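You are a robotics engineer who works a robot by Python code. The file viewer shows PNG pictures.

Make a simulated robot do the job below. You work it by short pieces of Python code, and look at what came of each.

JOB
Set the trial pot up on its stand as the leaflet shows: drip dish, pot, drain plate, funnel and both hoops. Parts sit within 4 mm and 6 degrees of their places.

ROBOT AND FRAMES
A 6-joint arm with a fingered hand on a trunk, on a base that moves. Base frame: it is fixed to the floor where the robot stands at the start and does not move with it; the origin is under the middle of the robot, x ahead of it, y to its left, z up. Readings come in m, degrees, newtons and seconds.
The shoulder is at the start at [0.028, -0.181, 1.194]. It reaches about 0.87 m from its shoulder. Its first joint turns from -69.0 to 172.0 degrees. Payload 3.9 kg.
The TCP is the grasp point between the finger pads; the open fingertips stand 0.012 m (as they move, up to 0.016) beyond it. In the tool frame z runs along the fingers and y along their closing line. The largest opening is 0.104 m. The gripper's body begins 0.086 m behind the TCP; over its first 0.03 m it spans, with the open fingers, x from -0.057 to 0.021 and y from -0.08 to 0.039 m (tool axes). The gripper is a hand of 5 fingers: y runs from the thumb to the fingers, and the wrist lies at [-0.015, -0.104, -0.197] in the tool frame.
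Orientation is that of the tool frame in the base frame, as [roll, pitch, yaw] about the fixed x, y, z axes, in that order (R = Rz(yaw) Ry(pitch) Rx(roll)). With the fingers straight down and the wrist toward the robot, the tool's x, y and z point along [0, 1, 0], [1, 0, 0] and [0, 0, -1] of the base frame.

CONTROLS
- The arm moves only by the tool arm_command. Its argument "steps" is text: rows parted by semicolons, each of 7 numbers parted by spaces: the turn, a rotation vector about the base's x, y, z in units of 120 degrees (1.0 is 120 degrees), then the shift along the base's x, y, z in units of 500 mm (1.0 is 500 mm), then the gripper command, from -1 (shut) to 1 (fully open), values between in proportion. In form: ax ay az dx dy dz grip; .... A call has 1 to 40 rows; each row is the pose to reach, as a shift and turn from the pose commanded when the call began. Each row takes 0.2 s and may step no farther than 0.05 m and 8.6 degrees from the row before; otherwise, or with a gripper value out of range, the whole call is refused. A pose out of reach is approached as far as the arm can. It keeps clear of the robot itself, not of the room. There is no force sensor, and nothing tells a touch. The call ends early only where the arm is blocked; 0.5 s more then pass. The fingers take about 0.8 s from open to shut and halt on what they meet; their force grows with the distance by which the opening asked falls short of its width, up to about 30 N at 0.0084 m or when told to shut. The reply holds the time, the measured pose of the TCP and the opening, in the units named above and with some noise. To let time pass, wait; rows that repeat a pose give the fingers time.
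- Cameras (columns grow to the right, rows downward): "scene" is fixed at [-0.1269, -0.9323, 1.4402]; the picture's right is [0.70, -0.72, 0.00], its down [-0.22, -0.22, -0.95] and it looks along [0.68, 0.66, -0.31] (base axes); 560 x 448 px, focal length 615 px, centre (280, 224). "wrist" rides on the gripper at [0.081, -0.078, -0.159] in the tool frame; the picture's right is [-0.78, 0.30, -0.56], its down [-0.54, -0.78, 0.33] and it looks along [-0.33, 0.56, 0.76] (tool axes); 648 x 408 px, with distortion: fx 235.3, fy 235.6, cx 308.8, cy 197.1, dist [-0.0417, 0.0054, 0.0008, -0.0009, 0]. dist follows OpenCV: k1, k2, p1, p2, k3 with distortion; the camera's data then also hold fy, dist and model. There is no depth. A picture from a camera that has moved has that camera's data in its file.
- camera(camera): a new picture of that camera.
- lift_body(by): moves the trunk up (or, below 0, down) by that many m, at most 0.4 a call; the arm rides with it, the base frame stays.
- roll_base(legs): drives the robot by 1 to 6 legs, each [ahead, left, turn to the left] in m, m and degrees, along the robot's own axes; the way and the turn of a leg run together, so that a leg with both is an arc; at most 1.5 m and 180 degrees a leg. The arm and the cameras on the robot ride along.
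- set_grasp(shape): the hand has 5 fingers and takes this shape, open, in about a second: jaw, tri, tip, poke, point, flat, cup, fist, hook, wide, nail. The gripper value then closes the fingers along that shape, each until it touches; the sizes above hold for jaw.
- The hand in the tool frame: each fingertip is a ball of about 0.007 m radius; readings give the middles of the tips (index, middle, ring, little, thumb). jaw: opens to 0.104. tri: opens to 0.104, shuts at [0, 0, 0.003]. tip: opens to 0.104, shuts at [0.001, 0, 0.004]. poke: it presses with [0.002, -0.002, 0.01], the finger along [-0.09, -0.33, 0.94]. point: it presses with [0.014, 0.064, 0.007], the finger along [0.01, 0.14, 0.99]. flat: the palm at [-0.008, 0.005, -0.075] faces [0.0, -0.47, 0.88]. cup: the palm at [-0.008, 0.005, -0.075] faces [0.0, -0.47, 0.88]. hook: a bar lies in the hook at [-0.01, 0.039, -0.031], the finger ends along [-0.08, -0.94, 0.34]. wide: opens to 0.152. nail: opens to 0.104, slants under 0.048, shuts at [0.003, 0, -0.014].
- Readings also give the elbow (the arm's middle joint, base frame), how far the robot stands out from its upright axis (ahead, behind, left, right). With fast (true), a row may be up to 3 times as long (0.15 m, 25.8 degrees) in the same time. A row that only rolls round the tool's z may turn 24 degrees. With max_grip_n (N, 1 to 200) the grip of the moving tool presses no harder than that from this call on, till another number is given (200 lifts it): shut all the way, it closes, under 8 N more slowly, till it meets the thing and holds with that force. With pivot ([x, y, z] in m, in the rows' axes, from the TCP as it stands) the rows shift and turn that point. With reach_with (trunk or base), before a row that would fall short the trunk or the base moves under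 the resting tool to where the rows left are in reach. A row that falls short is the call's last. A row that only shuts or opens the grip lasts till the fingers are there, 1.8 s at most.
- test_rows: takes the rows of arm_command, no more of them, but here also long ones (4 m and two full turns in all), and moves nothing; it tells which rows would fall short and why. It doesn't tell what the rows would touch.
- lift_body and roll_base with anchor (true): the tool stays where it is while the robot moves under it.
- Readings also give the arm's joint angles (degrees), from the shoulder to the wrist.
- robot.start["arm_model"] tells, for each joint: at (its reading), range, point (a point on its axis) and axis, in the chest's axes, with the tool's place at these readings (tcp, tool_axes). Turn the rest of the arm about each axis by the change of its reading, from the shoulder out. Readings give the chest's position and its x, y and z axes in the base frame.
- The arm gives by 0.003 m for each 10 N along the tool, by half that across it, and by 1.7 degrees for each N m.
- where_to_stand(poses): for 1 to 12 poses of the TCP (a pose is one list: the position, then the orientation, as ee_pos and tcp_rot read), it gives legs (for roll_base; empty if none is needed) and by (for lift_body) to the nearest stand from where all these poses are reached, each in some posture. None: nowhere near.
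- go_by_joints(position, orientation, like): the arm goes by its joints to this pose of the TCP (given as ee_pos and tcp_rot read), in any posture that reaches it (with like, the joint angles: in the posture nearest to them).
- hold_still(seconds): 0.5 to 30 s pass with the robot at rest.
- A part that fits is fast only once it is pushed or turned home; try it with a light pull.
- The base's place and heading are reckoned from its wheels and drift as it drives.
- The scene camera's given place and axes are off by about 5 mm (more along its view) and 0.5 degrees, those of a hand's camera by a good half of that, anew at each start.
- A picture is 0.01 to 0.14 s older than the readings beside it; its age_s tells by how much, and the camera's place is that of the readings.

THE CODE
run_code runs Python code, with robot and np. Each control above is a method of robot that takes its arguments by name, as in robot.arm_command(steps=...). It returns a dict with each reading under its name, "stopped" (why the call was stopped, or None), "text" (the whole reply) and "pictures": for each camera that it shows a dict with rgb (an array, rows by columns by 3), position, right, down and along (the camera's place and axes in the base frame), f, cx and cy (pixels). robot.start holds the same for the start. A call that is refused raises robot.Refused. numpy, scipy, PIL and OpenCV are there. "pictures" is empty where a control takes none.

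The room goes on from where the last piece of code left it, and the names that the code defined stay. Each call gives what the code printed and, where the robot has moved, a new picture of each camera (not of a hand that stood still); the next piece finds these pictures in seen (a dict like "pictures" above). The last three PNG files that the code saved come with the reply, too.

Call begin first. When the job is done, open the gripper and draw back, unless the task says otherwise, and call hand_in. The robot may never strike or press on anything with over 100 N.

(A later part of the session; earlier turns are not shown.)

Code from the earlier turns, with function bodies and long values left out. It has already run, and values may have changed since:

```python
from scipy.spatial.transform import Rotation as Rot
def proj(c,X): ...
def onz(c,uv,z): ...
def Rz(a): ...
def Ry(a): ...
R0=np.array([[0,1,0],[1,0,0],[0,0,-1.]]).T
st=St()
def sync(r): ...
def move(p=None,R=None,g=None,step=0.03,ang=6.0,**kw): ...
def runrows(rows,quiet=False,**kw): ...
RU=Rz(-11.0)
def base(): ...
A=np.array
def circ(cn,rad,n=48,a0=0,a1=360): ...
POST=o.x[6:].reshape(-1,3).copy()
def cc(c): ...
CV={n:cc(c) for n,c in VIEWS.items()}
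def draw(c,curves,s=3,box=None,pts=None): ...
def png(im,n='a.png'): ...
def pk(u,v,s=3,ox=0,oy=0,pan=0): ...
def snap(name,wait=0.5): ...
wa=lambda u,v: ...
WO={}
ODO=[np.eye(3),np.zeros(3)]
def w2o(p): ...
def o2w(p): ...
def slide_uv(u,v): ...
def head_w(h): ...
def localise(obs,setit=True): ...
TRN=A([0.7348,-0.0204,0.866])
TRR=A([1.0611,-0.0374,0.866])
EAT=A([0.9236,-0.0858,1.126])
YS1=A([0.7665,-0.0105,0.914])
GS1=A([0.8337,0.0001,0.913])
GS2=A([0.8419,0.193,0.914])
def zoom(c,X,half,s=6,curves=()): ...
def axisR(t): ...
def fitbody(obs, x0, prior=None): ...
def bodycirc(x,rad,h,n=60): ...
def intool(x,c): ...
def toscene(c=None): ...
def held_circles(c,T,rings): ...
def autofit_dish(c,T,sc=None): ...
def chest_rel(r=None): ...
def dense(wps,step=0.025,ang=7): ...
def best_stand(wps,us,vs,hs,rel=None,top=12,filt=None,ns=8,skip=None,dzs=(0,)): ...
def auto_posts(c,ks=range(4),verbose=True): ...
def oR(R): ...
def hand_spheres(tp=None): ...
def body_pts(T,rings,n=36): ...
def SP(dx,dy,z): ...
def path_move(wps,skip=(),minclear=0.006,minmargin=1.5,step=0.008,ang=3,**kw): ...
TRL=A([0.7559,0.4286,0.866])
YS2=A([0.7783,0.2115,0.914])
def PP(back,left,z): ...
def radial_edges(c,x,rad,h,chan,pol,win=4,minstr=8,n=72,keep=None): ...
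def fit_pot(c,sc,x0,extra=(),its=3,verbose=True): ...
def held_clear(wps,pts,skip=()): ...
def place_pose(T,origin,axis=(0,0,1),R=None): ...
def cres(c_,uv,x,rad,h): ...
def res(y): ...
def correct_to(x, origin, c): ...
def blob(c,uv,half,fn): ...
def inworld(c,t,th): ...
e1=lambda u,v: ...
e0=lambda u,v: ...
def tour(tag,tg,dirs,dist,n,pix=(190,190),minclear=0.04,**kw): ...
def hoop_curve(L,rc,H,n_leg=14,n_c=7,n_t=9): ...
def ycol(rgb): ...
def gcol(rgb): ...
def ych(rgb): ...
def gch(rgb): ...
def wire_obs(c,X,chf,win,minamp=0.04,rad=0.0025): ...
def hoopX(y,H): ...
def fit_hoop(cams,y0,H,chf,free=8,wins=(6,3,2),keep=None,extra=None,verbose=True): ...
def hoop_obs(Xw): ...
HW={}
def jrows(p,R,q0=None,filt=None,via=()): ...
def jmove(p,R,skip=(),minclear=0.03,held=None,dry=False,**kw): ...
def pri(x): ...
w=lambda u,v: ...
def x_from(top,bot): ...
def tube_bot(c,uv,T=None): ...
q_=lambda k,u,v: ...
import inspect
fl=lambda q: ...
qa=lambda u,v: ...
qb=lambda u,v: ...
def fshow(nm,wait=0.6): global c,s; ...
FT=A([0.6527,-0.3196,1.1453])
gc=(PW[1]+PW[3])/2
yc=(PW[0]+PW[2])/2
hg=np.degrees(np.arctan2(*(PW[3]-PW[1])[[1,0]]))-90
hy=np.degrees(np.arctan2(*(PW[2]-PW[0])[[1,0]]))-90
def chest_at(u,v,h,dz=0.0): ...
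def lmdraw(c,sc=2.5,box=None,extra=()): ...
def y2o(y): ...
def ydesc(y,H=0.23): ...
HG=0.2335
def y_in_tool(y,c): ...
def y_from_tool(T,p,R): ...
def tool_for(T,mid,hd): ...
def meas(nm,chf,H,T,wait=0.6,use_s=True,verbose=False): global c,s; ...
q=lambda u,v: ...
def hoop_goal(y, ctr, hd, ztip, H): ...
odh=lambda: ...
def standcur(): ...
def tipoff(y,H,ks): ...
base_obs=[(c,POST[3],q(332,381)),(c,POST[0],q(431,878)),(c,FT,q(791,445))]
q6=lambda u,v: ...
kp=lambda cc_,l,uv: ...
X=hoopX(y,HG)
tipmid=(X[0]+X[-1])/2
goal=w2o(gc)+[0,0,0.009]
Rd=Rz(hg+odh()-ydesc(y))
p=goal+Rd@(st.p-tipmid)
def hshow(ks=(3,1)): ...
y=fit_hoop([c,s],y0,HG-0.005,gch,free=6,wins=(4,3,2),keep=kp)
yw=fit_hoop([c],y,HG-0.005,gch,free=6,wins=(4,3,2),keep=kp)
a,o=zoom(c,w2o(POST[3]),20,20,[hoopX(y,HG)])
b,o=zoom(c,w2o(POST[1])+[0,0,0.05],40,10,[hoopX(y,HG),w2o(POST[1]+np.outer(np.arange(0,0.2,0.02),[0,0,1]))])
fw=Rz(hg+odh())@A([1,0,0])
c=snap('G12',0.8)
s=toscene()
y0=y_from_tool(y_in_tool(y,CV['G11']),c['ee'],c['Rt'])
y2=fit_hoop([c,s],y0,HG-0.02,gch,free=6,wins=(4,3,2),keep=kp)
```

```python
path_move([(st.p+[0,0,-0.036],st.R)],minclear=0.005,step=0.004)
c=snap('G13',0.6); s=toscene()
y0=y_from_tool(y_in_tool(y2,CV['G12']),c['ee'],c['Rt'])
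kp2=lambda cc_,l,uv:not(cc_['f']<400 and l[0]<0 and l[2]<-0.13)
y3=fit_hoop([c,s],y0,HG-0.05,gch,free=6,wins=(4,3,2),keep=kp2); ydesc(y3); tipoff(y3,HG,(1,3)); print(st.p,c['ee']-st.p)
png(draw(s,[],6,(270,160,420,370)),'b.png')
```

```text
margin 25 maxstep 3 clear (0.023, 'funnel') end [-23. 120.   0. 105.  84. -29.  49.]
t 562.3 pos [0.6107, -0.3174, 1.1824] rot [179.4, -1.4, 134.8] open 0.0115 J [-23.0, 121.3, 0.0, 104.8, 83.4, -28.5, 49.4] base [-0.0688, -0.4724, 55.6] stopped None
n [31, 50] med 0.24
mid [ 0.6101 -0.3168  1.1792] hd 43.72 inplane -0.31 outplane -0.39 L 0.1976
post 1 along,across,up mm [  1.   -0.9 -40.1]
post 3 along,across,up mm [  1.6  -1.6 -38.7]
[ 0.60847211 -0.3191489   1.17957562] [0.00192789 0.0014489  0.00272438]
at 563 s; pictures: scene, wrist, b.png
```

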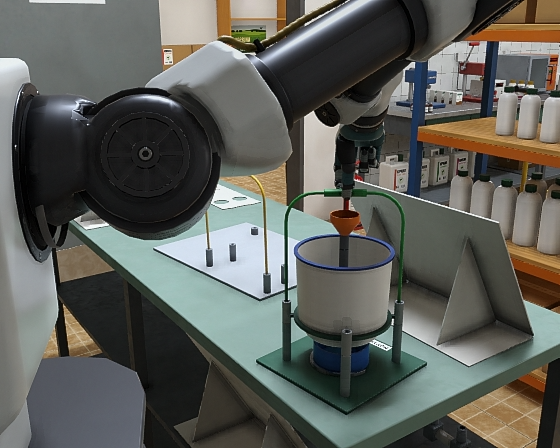

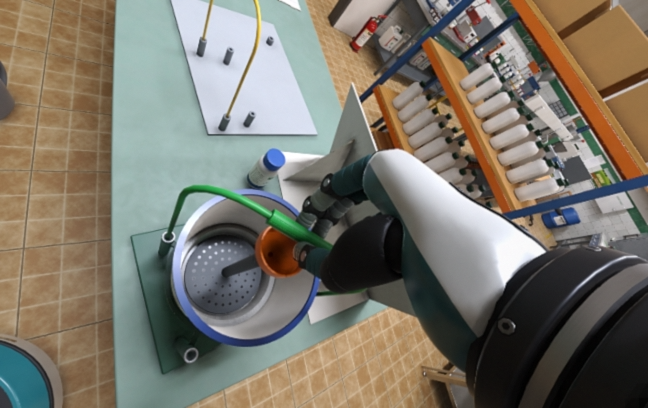

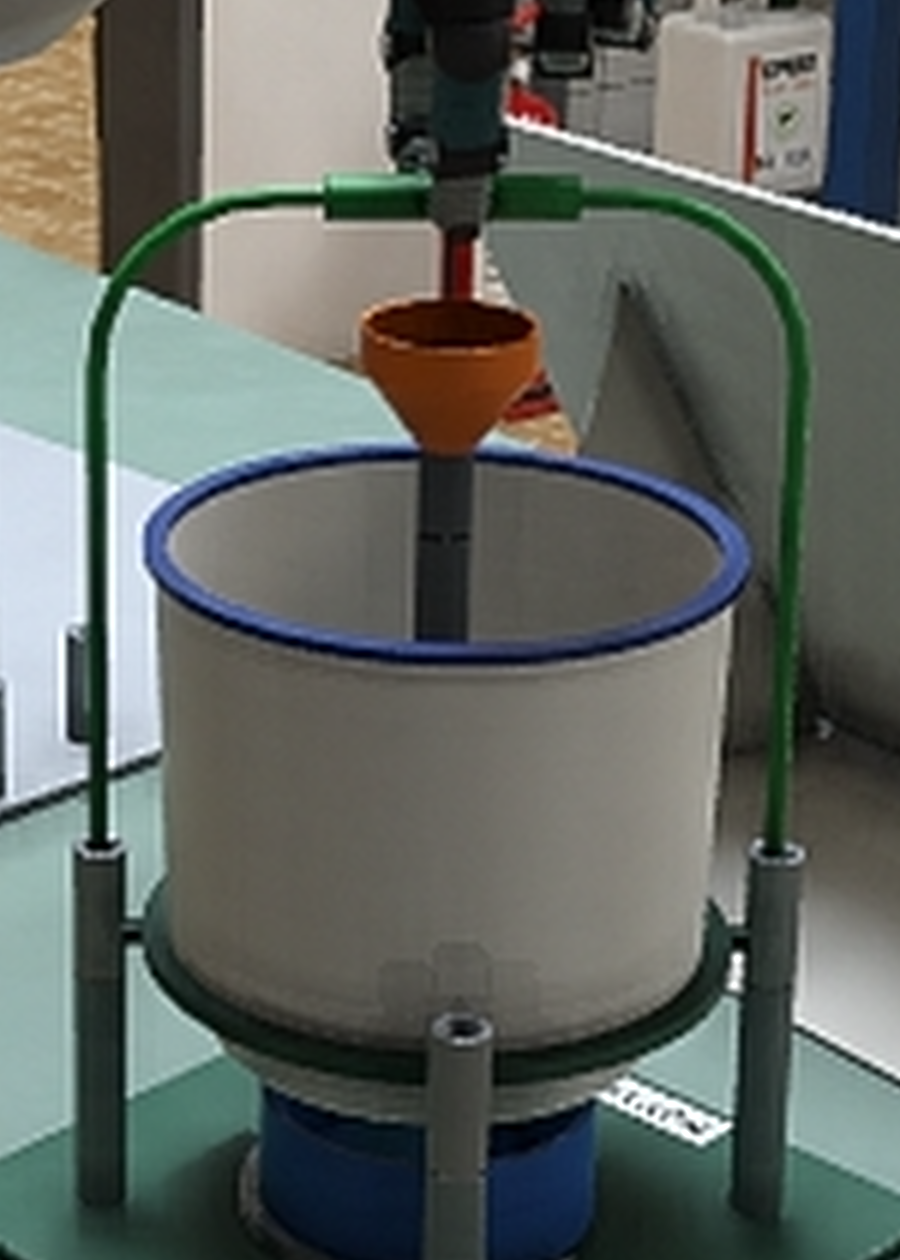

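```python
path_move([(st.p+[0,0,-0.004],st.R)],minclear=0.005,step=0.002)
c=snap('G14',0.6); s=toscene()
y4=fit_hoop([c,s],y3,HG-0.055,gch,free=6,wins=(5,3,2),keep=kp2); ydesc(y4); tipoff(y4,HG,(1,3)); print(st.p,c['ee']-st.p,y_in_tool(y4,c)[0],y_in_tool(y3,CV['G13'])[0])
```

```text
margin 26 maxstep 1 clear (0.019, 'funnel') end [-24. 121.   0. 104.  83. -28.  49.]
t 563.7 pos [0.6099, -0.3175, 1.1811] rot [179.2, -1.3, 134.9] open 0.0117 J [-23.2, 121.1, 0.0, 104.8, 82.6, -28.3, 49.9] base [-0.0688, -0.4724, 55.6] stopped None
n [34, 50] med 0.28
mid [ 0.6106 -0.3164  1.1791] hd 43.69 inplane -0.32 outplane -0.42 L 0.1976
post 1 along,across,up mm [  0.9  -1.3 -40.2]
post 3 along,across,up mm [  1.6  -2.2 -38.8]
[ 0.60847211 -0.3191489   1.17557562] [0.00092789 0.0021489  0.00552438] [-0.00047652  0.00118915  0.00201207] [0.00077955 0.00037211 0.00311289]
at 564 s; pictures: scene, wrist
```

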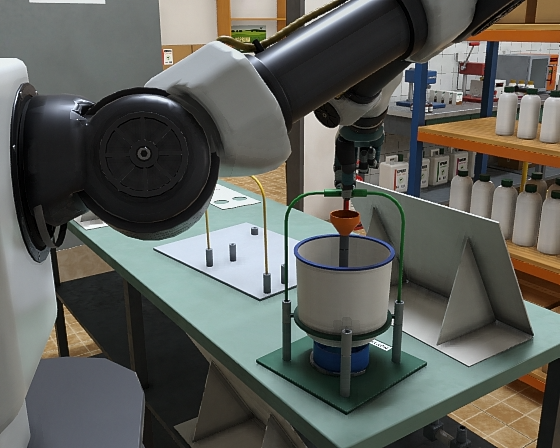

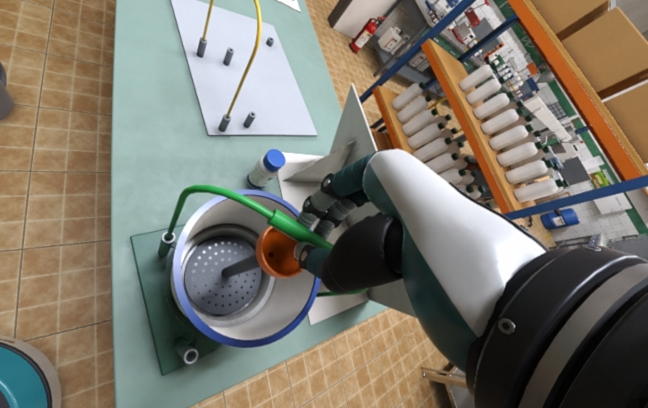

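```python
move(st.p+[0,0,0.0045],step=0.002)
runrows([(st.p,st.R,g) for g in (-0.82,-0.75,-0.68,-0.6,-0.5,-0.4,-0.3,-0.3)])
c=snap('G15',1.0); s=toscene()
y5=fit_hoop([c,s],y4,HG-0.055,gch,free=6,wins=(10,6,3,2),keep=kp2); ydesc(y5); tipoff(y5,HG,(1,3)); print(y_in_tool(y5,c)[0],c['tips'])
png(draw(c,[hoopX(y5,HG-0.04)],5,(100,160,400,390)),'a.png')
```

```text
t 565.3 pos [0.6082, -0.3177, 1.1817] rot [179.6, -1.3, 134.8] open 0.0116 J [-22.9, 121.2, 0.0, 104.9, 83.2, -28.5, 49.6] base [-0.0688, -0.4724, 55.6] stopped None
t 567.8 pos [0.6086, -0.318, 1.1808] rot [179.6, -1.3, 134.8] open 0.0358 J [-23.0, 121.1, 0.0, 104.9, 83.1, -28.6, 49.6] base [-0.0688, -0.4724, 55.6] stopped None
n [28, 49] med 0.22
mid [ 0.6103 -0.3162  1.179 ] hd 44.63 inplane -0.21 outplane -0.73 L 0.1976
post 1 along,across,up mm [  0.8  -1.6 -40.1]
post 3 along,across,up mm [  1.4   0.8 -39.1]
[4.77437814e-05 2.43707802e-03 1.79105377e-03] [[ 0.0099  0.0245  0.004 ]
 [-0.0093  0.0252  0.0037]
 [-0.0253 -0.007  -0.055 ]
 [-0.0364 -0.0077 -0.0623]
 [-0.0003 -0.0259  0.0031]]
at 569 s; pictures: scene, wrist, a.png
```

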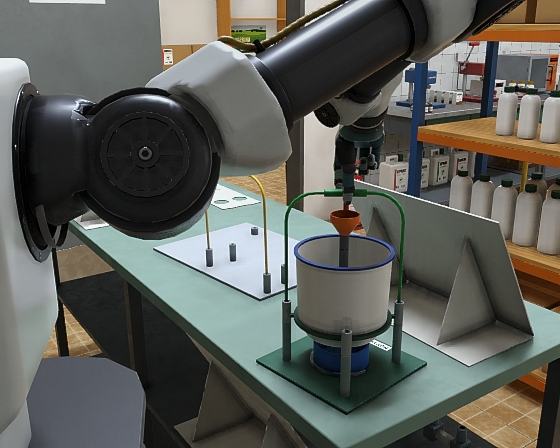

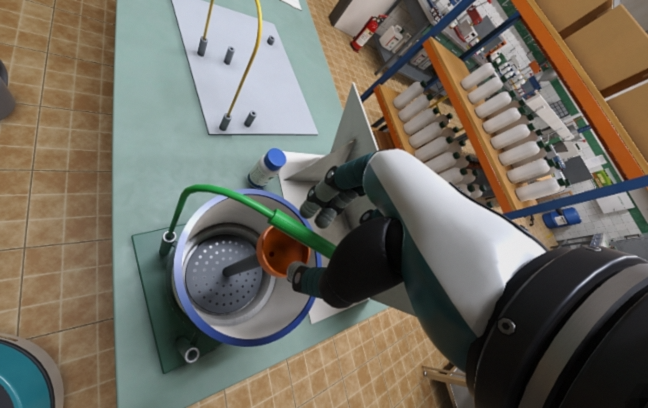

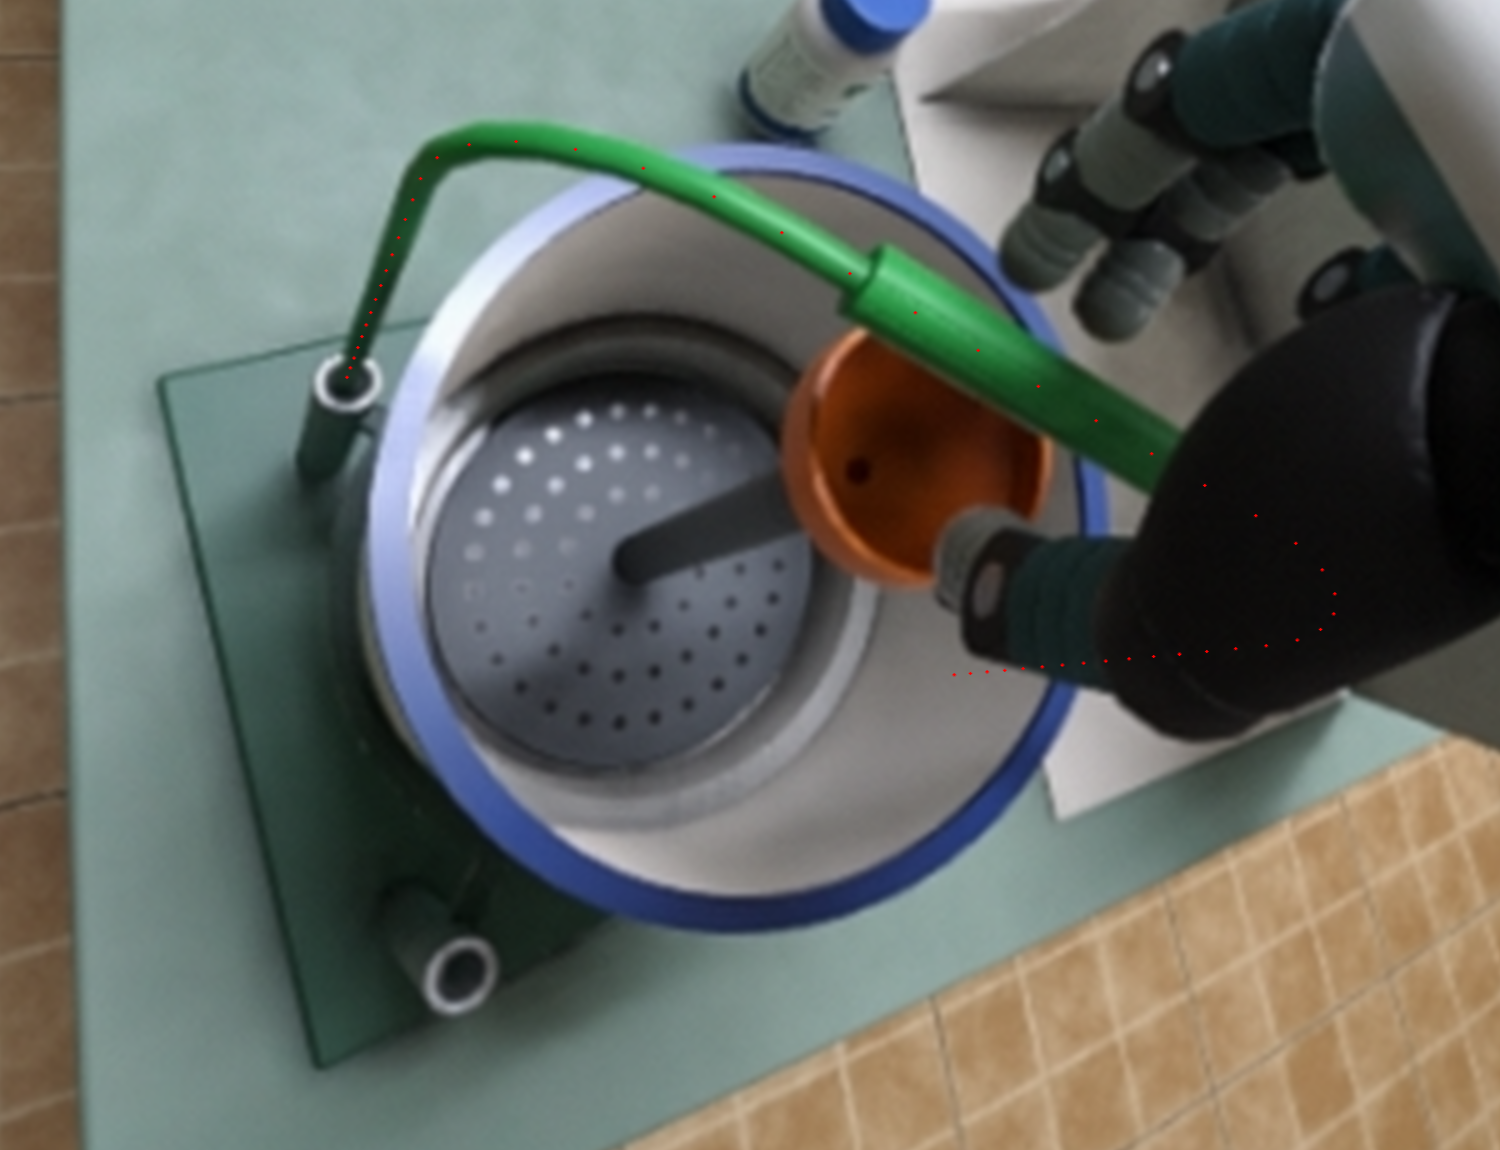

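```python
move(st.p+[0,0,0.03],step=0.006); move(st.p+[0,0,0.08],step=0.02)
c=snap('G16',1.0); s=toscene()
ob=auto_posts(c,[0]); 
y6=fit_hoop([c,s],y5,HG-0.055,gch,free=6,wins=(8,4,2),keep=kp2); ydesc(y6); tipoff(y6,HG,(1,3)); print(y6[:3]-w2o(gc))
png(draw(c,[hoopX(y6,HG-0.04)]+standcur(),5,(100,170,400,400)),'a.png')
def o2y(y):
    y=A(y,float).copy(); y[:3]=o2w(y[:3]); y[3:6]=Rot.from_matrix(ODO[0].T@Rot.from_rotvec(y[3:6]).as_matrix()).as_rotvec(); return y
GW=o2y(y6); WO['green']=hoop_obs(hoopX(GW,HG))
Y=HW['yellow']; hY=ydesc(Y); HY=0.2635
a=4
Rpk=Rz(hY)@Ry(-a)@R0; Rpl=Rz(hy)@Ry(-a)@R0
print('pick')
best_stand([(np.r_[Y[:2],1.40],Rpk),(np.r_[Y[:2],1.125],Rpk)],[0.0,0.04,0.08,0.12,0.16],[0.1,0.15,0.2,0.25,0.3],[5,15,25,35,45],filt=fl,skip=('yellow',),top=10,ns=5)
print('place high')
best_stand([(np.r_[yc[:2],1.42],Rpl),(np.r_[yc[:2],1.2],Rpl)],[0.0,0.04,0.08,0.12,0.16],[-0.1,0,0.1,0.15,0.2,0.25,0.3],[-5,5,15,25,35,45],filt=fl,skip=('tube','funnel','green'),top=14,ns=5)
```

```text
t 570.2 pos [0.6091, -0.3166, 1.2105] rot [179.6, -1.3, 134.8] open 0.0357 J [-19.9, 123.8, 0.0, 104.2, 90.8, -30.3, 44.5] base [-0.0688, -0.4724, 55.6] stopped None
t 571.6 pos [0.6081, -0.3174, 1.2902] rot [179.6, -1.3, 134.8] open 0.0357 J [-14.3, 132.9, 0.0, 98.9, 113.3, -34.6, 29.6] base [-0.0689, -0.4724, 55.6] stopped None
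0 [0.7 0. ] 108
n [37, 51] med 0.2
mid [ 0.6108 -0.3163  1.1788] hd 44.17 inplane -0.20 outplane -0.64 L 0.1976
post 1 along,across,up mm [  0.4  -1.5 -40.3]
post 3 along,across,up mm [  1.   -0.7 -39.3]
[0.00275205 0.002461   0.19368889]
mid [0.7672 0.1025 1.1318] hd -3.16 inplane 0.17 outplane 1.56 L 0.2218
pick
[ 0.08  0.15 45.    0.  ] m10 c0.053 [  1 137   0 107  96 -62  74] [-23 104   0 119  44 -64 101] (0.156, 'funnel')
[4.0e-02 1.5e-01 4.5e+01 0.0e+00] m9 c0.070 [ -5 138   0  98  98 -58  68] [-28 110   0 111  48 -54 101] (0.18, 'funnel')
[ 0.    0.15 45.    0.  ] m8 c0.077 [-12 139   0  87 104 -55  61] [-33 116   0 101  53 -45  99] (0.184, 'easel')
[ 0.16  0.15 45.    0.  ] m6 c0.033 [ 10 141   0 122  97 -65  84] [-18  95   0 134  39 -81 104] (0.117, 'green')
[ 0.    0.25 35.    0.  ] m6 c0.069 [-13 141   0  87 110 -49  51] [-35 118   0 101  52 -37  95] (0.184, 'easel')
[ 0.16  0.3  25.    0.  ] m2 c0.049 [  7 145   0 120 105 -48  66] [-23 104   0 133  37 -61  97] (0.166, 'funnel')
[ 0.12  0.25 35.    0.  ] m12 c0.000 [  8 135   0 116  96 -61  70] [  0  65   0 127  31 -90  67] (0.088, 'green')
place high
[0.08 0.3  5.   0.  ] m12 c0.064 [-15 135   0  71 107 -58  48] [-18 109   0  92  66 -53  75] (0.115, 'pot')
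[ 0.04  0.2  15.    0.  ] m17 c0.031 [ -6 130   0  81  95 -68  63] [ -3  94   0  98  53 -74  78] (0.115, 'pot')
[ 0.08  0.   25.    0.  ] m10 c0.031 [  4 137   0 106  95 -80  91] [ -2  94   0 122  53 -97 104] (0.115, 'pot')
[0.12 0.2  5.   0.  ] m9 c0.058 [ -3 138   0  96  99 -63  68] [-11 106   0 112  57 -68  90] (0.115, 'pot')
[0.12 0.25 5.   0.  ] m16 c0.022 [ -2 131   0  90  96 -65  61] [  0  90   0 106  51 -77  74] (0.115, 'pot')
[ 0.04  0.   25.    0.  ] m7 c0.066 [ -4 140   0  97  97 -74  86] [-14 111   0 114  62 -78 109] (0.115, 'pot')
[ 0.    0.15 15.    0.  ] m6 c0.074 [-20 141   0  72 107 -61  62] [-28 121   0  93  71 -53  93] (0.115, 'pot')
[ 0.  -0.1 35.   0. ] m6 c0.078 [ -9 141   0  90  99 -78  91] [-19 117   0 108  68 -76 116] (0.115, 'pot')
[0.04 0.3  5.   0.  ] m6 c0.048 [-29 141   0  53 123 -56  37] [-33 122   0  81  81 -39  75] (0.115, 'pot')
[ 0.04  0.1  15.    0.  ] m5 c0.086 [-11 142   0  88 103 -64  74] [-22 119   0 106  65 -61 102] (0.115, 'pot')
[ 0.  0. 25.  0.] m4 c0.088 [-13 143   0  86 102 -70  81] [-24 121   0 104  69 -66 109] (0.115, 'pot')
[0.04 0.25 5.   0.  ] m3 c0.062 [-25 144   0  65 118 -55  48] [-33 126   0  88  76 -41  85] (0.115, 'pot')
[0.12 0.15 5.   0.  ] m2 c0.082 [ -5 145   0  99 104 -59  74] [-18 118   0 116  61 -62 102] (0.115, 'pot')
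[ 0.12  0.3  -5.    0.  ] m1 c0.066 [-21 146   0  74 120 -50  46] [-30 127   0  96  72 -38  85] (0.115, 'pot')
at 573 s; pictures: scene, wrist, a.png
```

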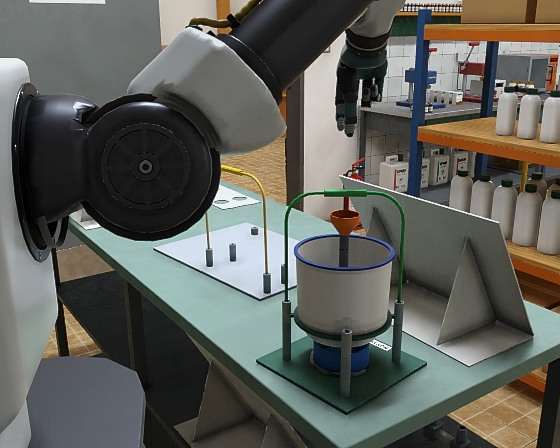

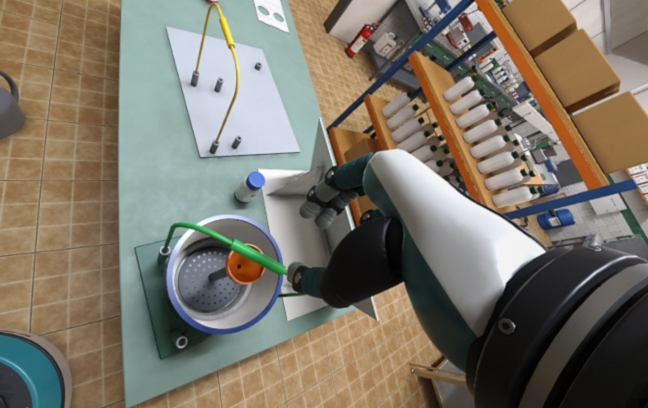

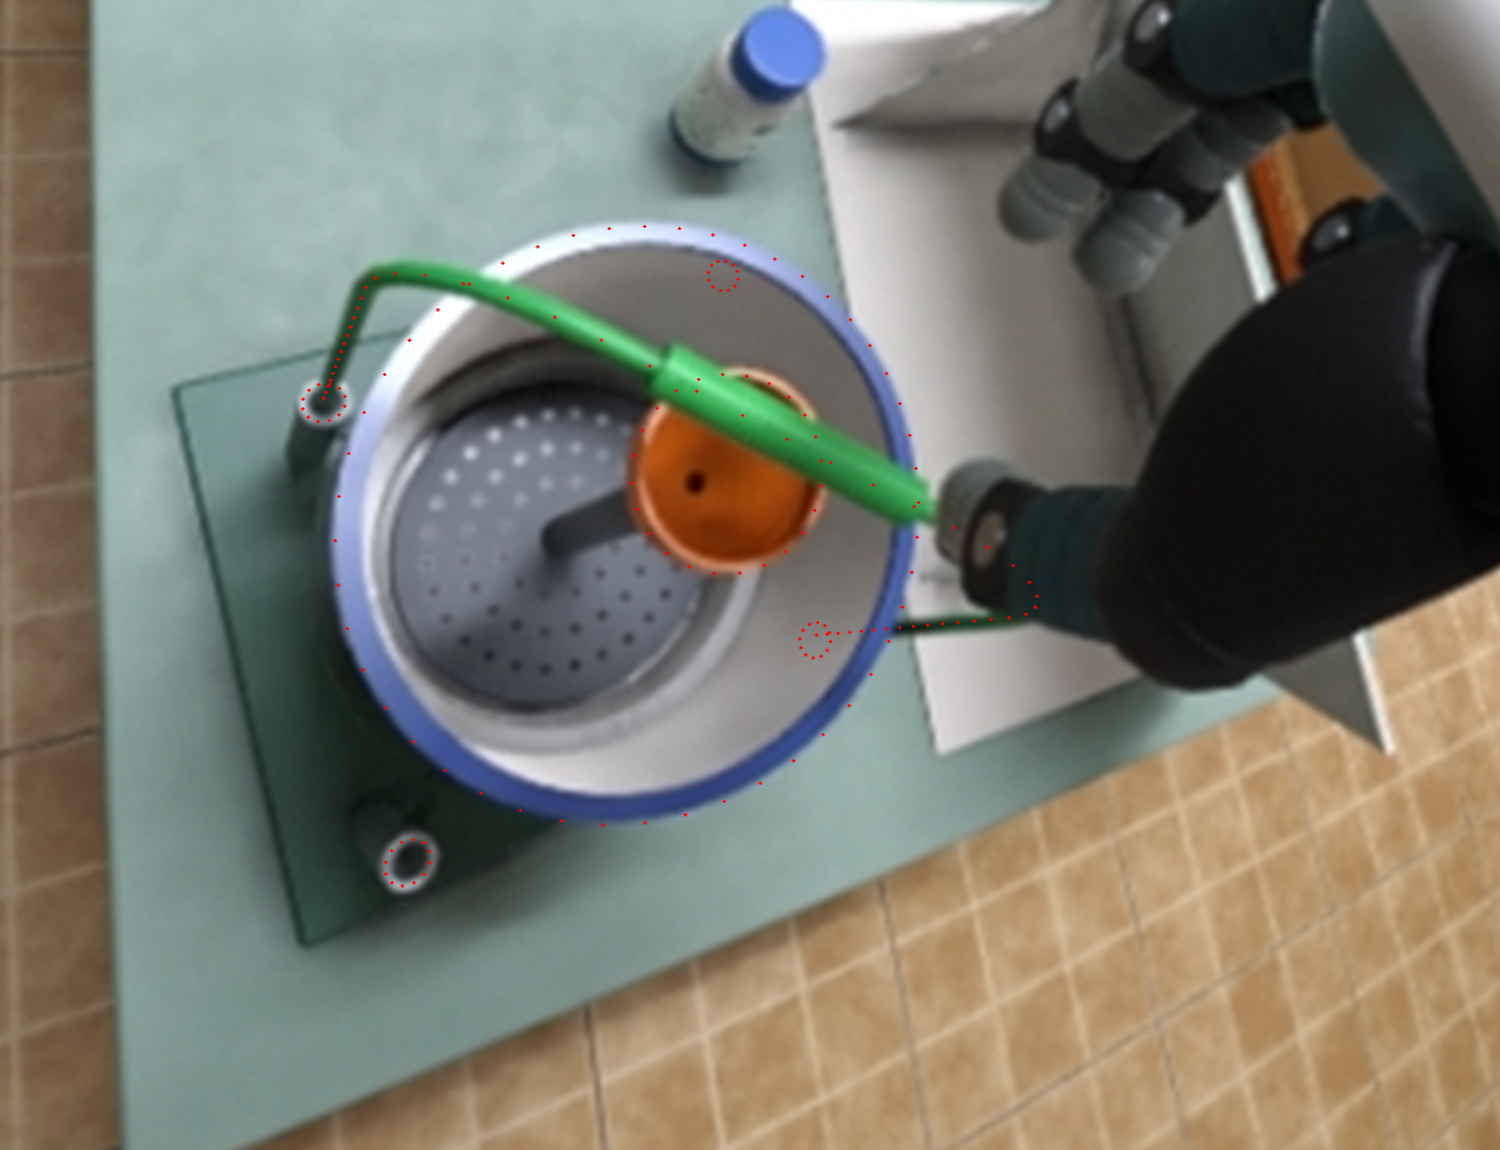

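```python
for a in (5,12):
    print('tilt',a)
    Rpk=Rz(hY)@Ry(-a)@R0; Rpl=Rz(hy)@Ry(-a)@R0
    ap=np.r_[yc[:2],0]-Rz(hy)@A([0.12,0,0])
    path=[(np.r_[Y[:2],1.125],Rpk),(np.r_[Y[:2],1.29],Rpk),(A([0.66,-0.1,1.31]),Rpl),(ap+[0,0,1.31],Rpl),(np.r_[yc[:2],1.31],Rpl),(np.r_[yc[:2],1.2],Rpl)]
    best_stand(path,[0.0,0.04,0.08,0.12,0.16],[-0.1,-0.05,0,0.05,0.1,0.15,0.2,0.25,0.3],[0,8,16,24,32,40],filt=fl,skip=('yellow','funnel','green'),top=8,ns=4)
```

```text
tilt 5
tilt 12
at 573 s; pictures: none, as the robot has not moved
```

```python
a=8
Rpk=Rz(hY)@Ry(-a)@R0; Rpl=Rz(hy)@Ry(-a)@R0
print('pick')
best_stand([(np.r_[Y[:2],1.38],Rpk),(np.r_[Y[:2],1.125],Rpk)],[0.0,0.04,0.08,0.12],[0.0,0.05,0.1,0.15,0.2,0.25,0.3],[25,30,35,40,45,50,55],filt=fl,skip=('yellow',),top=8,ns=4)
print('place')
ap=np.r_[yc[:2],0]-Rz(hy)@A([0.10,0,0])
best_stand([(ap+[0,0,1.36],Rpl),(np.r_[yc[:2],1.36],Rpl),(np.r_[yc[:2],1.2],Rpl)],[0.0,0.04,0.08,0.12],[-0.1,0,0.05,0.1,0.15,0.2,0.25,0.3],[0,5,10,15,20,25,35],filt=fl,skip=('tube','funnel','green'),top=10,ns=4)
```

```text
pick
[ 0.08  0.2  40.    0.  ] m18 c0.040 [  4 129   0 114  83 -62  78] [-21  98   0 121  36 -66  97] (0.146, 'funnel')
[ 0.04  0.2  40.    0.  ] m16 c0.061 [ -2 131   0 105  86 -57  73] [-27 106   0 113  39 -55 100] (0.18, 'funnel')
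[4.0e-02 1.5e-01 4.5e+01 0.0e+00] m16 c0.064 [ -3 131   0 104  85 -60  77] [-27 107   0 112  41 -57 104] (0.174, 'funnel')
[ 0.08  0.1  50.    0.  ] m16 c0.055 [  1 131   0 111  83 -66  85] [-25 104   0 119  40 -67 108] (0.153, 'funnel')
[ 0.04  0.25 35.    0.  ] m15 c0.060 [ -2 132   0 105  88 -53  68] [-27 106   0 113  39 -51  97] (0.186, 'easel')
[4.e-02 1.e-01 5.e+01 0.e+00] m15 c0.067 [ -4 132   0 103  85 -62  80] [-28 109   0 111  43 -59 107] (0.167, 'funnel')
[4.0e-02 5.0e-02 5.5e+01 0.0e+00] m15 c0.071 [ -6 132   0 100  85 -64  82] [-30 110   0 108  45 -59 110] (0.171, 'funnel')
[8.0e-02 5.0e-02 5.5e+01 0.0e+00] m15 c0.062 [ -2 132   0 108  84 -68  87] [-27 107   0 116  42 -67 112] (0.163, 'funnel')
place
[ 0.04  0.25 10.    0.  ] m23 c0.060 [ 12 110   0 110  69 -84  77] [-18 106   0  94  57 -57  84] (0.113, 'pot')
[0.12 0.3  0.   0.  ] m22 c0.053 [ 16 108   0 117  70 -83  73] [-16 106   0 101  55 -55  82] (0.113, 'pot')
[0.08 0.3  5.   0.  ] m24 c0.045 [ 18 102   0 111  65 -88  69] [-15 104   0  95  56 -56  78] (0.113, 'pot')
[ 0.04  0.2  10.    0.  ] m18 c0.080 [  4 122   0 114  76 -75  88] [-22 114   0  99  58 -56  94] (0.113, 'pot')
[ 0.    0.15 20.    0.  ] m25 c0.043 [ 11 112   0 113  69 -90  87] [ -9  98   0  98  51 -72  87] (0.113, 'pot')
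[0.04 0.3  5.   0.  ] m15 c0.063 [  3 118   0 103  75 -70  74] [-31 119   0  85  68 -41  82] (0.113, 'pot')
[ 0.    0.15 15.    0.  ] m15 c0.085 [ -1 128   0 110  79 -73  92] [-26 118   0  96  62 -55  98] (0.113, 'pot')
[ 0.    0.25 10.    0.  ] m15 c0.064 [ -1 122   0 102  76 -69  79] [-33 120   0  83  69 -43  86] (0.113, 'pot')
[ 0.08  0.2  10.    0.  ] m22 c0.035 [ 16 111   0 122  71 -90  86] [ -5  94   0 108  47 -75  84] (0.113, 'pot')
[ 0.04  0.3  10.    0.  ] m23 c0.035 [ 22  97   0 105  60 -92  64] [-14 101   0  87  58 -56  74] (0.113, 'pot')
at 573 s; pictures: none, as the robot has not moved
```

```python
b=base(); Hh=Rz(b[2])
pc=np.r_[b[:2],0]+Hh@A([0.50,-0.50,1.34]); Rc_=Hh@Rz(-43)@Ry(-8)@R0
path_move([(pc,Rc_)],minclear=0.03,step=0.025,ang=5)
r=slide_uv(0.04,0.21)
r=head_w(40)
c=snap('Y0'); s=toscene()
def lmdraw(c,sc=2.5,box=None,extra=()):
    cur=[w2o(hoopX(HW[n],H)) for n,H in (('yellow',0.222),) if n in HW]+[w2o(circ(X,0.003,6)) for X in (TRN,TRR,TRL,YS1,YS2,GS1,GS2,EAT)]+list(extra)
    return draw(c,cur,sc,box)
png(lmdraw(c),'a.png')
```

```text
margin 14 maxstep 7 clear (0.1, 'green') end [-10. 133.   0. 105.  82. -51.  80.]
t 574.4 pos [0.6269, -0.3423, 1.3401] rot [172.0, 0.0, 102.3] open 0.0357 J [-10.1, 134.1, 0.0, 105.5, 82.3, -51.3, 80.6] base [-0.0688, -0.4724, 55.6] stopped None
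t 583.2 pos [0.7158, 0.2998, 1.3402] rot [172.0, 0.1, 102.4] open 0.0357 J [-10.1, 134.2, 0.0, 105.5, 82.4, -51.3, 80.6] base [0.0179, 0.1695, 55.9] stopped stopped in leg 1: the robot was blocked (the scanner: something stands in the base's way); the commanded pose is now the measured one
Traceback (most recent call last):
  File "code161", line 4, in <module>
    r=slide_uv(0.04,0.21)
  File "code42", line 3, in slide_uv
    b=w2o(RU@A([u,v,0])); r=slide_to(b[0],b[1]); assert not r['stopped'],r['text']; return r
                                                        ^^^^^^^^^^^^^^^^
AssertionError: time: 583.2
ee_pos: [0.7158, 0.2998, 1.3402]
tcp_rot: [172.0, 0.1, 102.4]
opening: 0.0357
shape: tri
fingertips: [[0.0099, 0.0245, 0.004], [-0.0093, 0.0252, 0.0037], [-0.0253, -0.007, -0.055], [-0.0364, -0.0077, -0.0623], [-0.0003, -0.0259, 0.0031]]
joint angles: [-10.1, 134.2, 0.0, 105.5, 82.4, -51.3, 80.6]
elbow: [0.4089, 0.0007, 1.5672]
trunk travel left (down, up): [-0.45, 0.008]
robot x, y, heading: [0.0179, 0.1695, 55.9]
stands out: [0.546, 0.306, 0.291, 0.556]
chest position: [0.0067, 0.1432, 1.3467]
chest axes: [[0.5632, 0.8263, -0.0009], [-0.8263, 0.5632, 0.0037], [0.0035, -0.0014, 1.0]]
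stopped in leg 1: the robot was blocked (the scanner: something stands in the base's way); the commanded pose is now the measured one
at 583 s; pictures: scene, wrist
```

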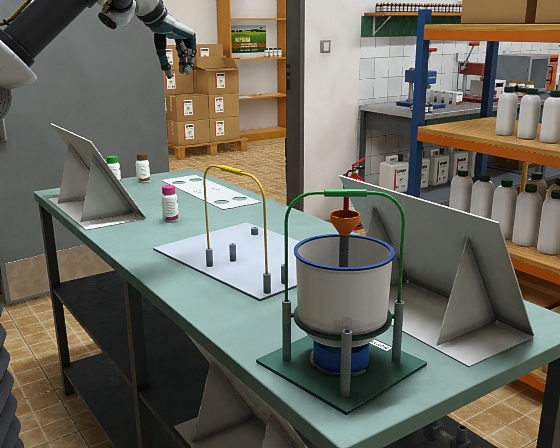

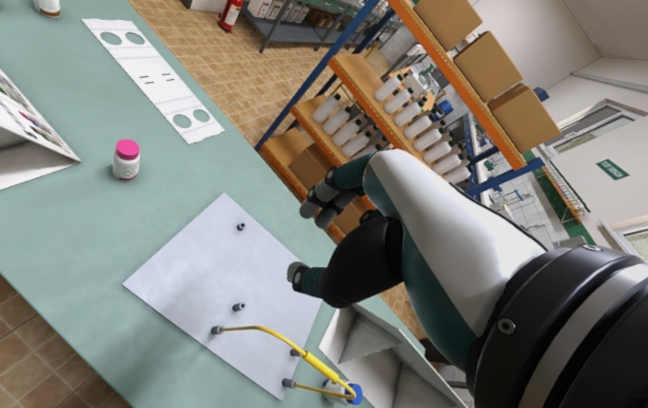

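```python
sync(st.last)
c=snap('Y0'); s=toscene()
def lmdraw(c,sc=2.5,box=None,extra=()):
    cur=[w2o(hoopX(HW[n],H)) for n,H in (('yellow',0.222),) if n in HW]+[w2o(circ(X,0.003,6)) for X in (TRN,TRR,TRL,YS1,YS2,GS1,GS2,EAT)]+list(extra)
    return draw(c,cur,sc,box)
png(lmdraw(c),'a.png')
c9=CV['G16']
png(np.hstack([draw(CV['G16'],[],5,(0,40,100,200)),draw(CV['G9'],[],5,(0,40,100,200)),draw(CV['G8'],[],5,(0,40,100,200))]),'b.png')
for uv in [(22,120),(5,137),(15,85)]:
    for z in (0.0,0.2): print(uv,z,(RU.T@o2w(onz(c9,A(uv,float),z))).round(3))
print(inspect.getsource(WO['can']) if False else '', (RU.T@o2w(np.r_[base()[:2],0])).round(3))
```

```text
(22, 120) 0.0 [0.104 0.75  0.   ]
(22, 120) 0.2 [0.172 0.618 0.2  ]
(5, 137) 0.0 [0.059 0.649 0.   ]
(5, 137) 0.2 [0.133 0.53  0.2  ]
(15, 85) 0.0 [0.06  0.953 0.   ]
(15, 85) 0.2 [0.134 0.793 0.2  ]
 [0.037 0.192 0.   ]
at 584 s; pictures: scene, wrist, a.png, b.png
```

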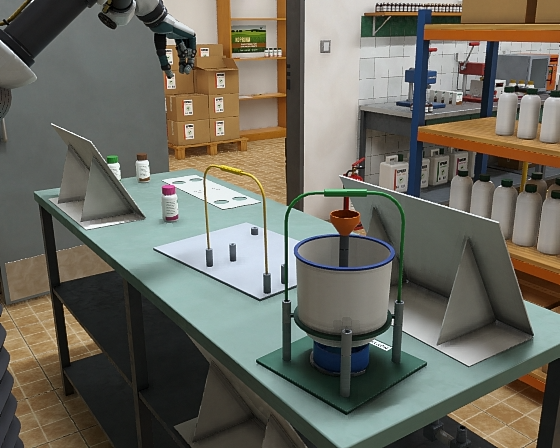

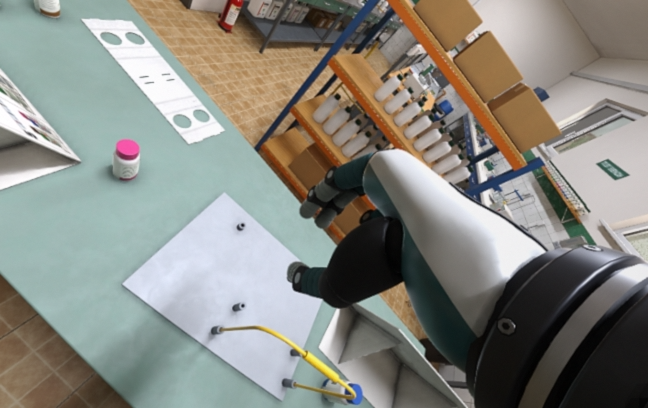

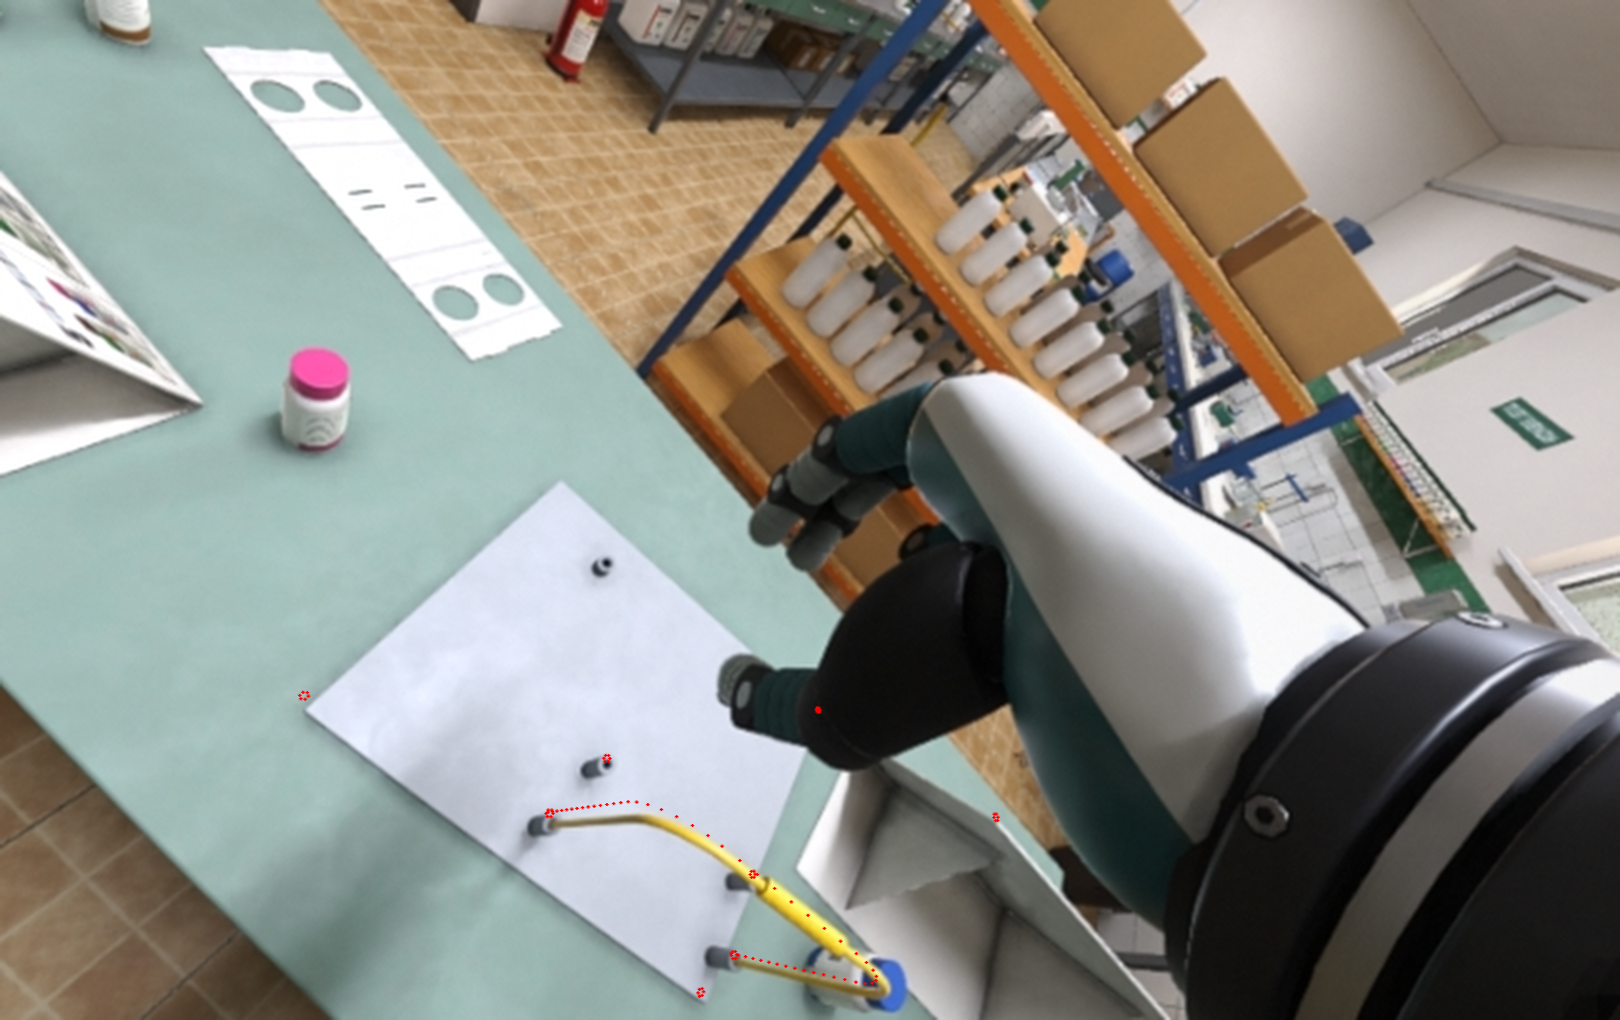

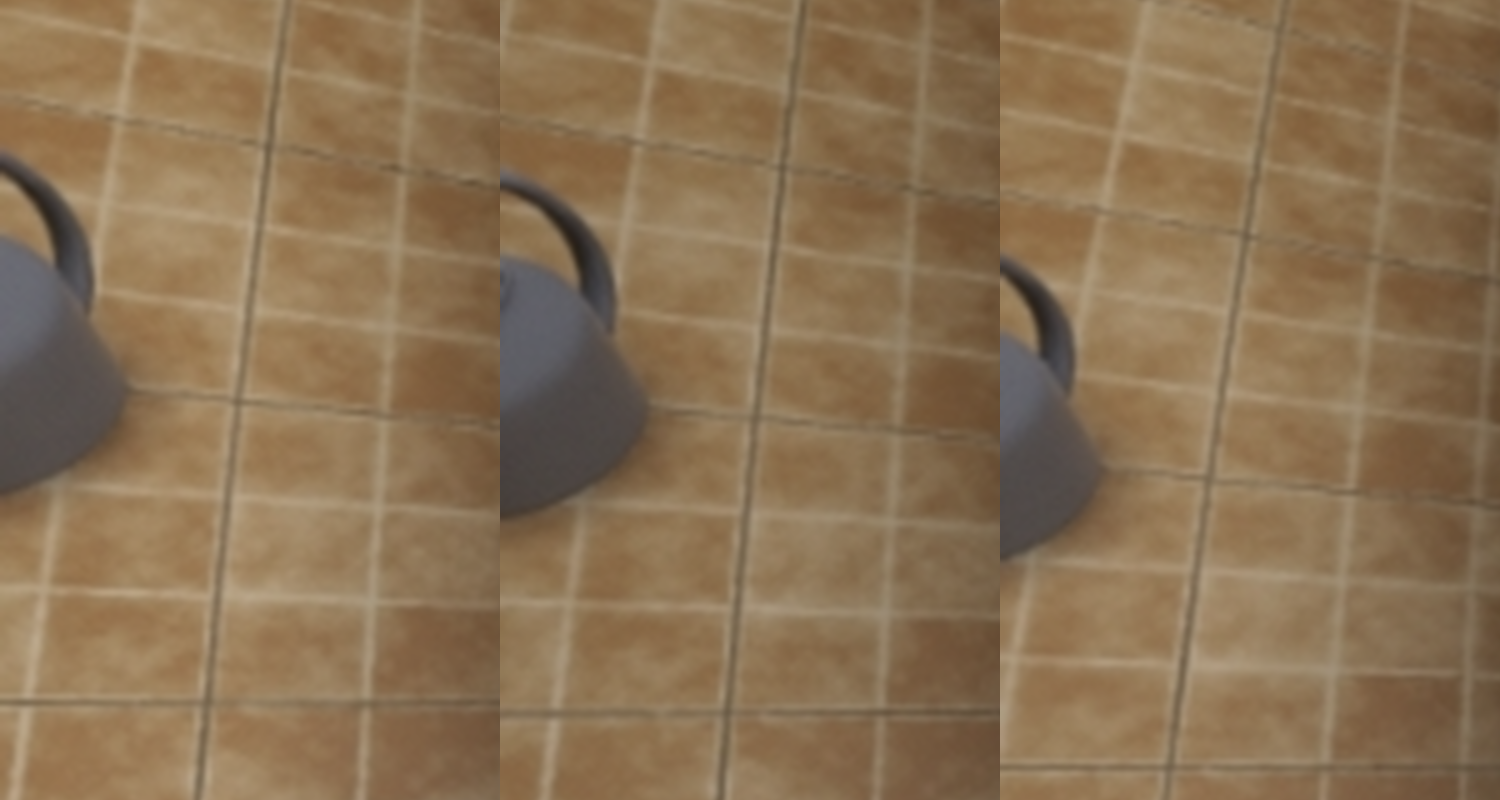

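```python
localise([(c,TRL,wa(306,711)),(c,TRN,wa(704,1000)),(c,GS2 if np.linalg.norm(proj(c,w2o(GS2))[0]-wa(606,764))<10 else GS1,wa(606,764))])
print((RU.T@o2w(np.r_[base()[:2],0])).round(3))
r=slide_uv(0.08,0.1)
r=head_w(50)
c=snap('Y1'); s=toscene()
png(lmdraw(c),'a.png')
```

```text
odo [-0.0545 -0.0278 -0.0008] 1.78 res [-1.  -0.9  0.3 -0.2  1.1  1.3 -0.4]
[0.04  0.206 0.001]
t 585.9 pos [0.7391, 0.1886, 1.3403] rot [172.0, 0.0, 102.3] open 0.0357 J [-10.1, 134.2, 0.0, 105.5, 82.4, -51.3, 80.6] base [0.0438, 0.0592, 55.9] stopped None
t 587.0 pos [0.7464, 0.1406, 1.3407] rot [171.9, 0.3, 98.3] open 0.0357 J [-10.1, 134.2, 0.0, 105.5, 82.4, -51.3, 80.6] base [0.0409, 0.0648, 51.7] stopped None
at 588 s; pictures: scene, wrist, a.png
```

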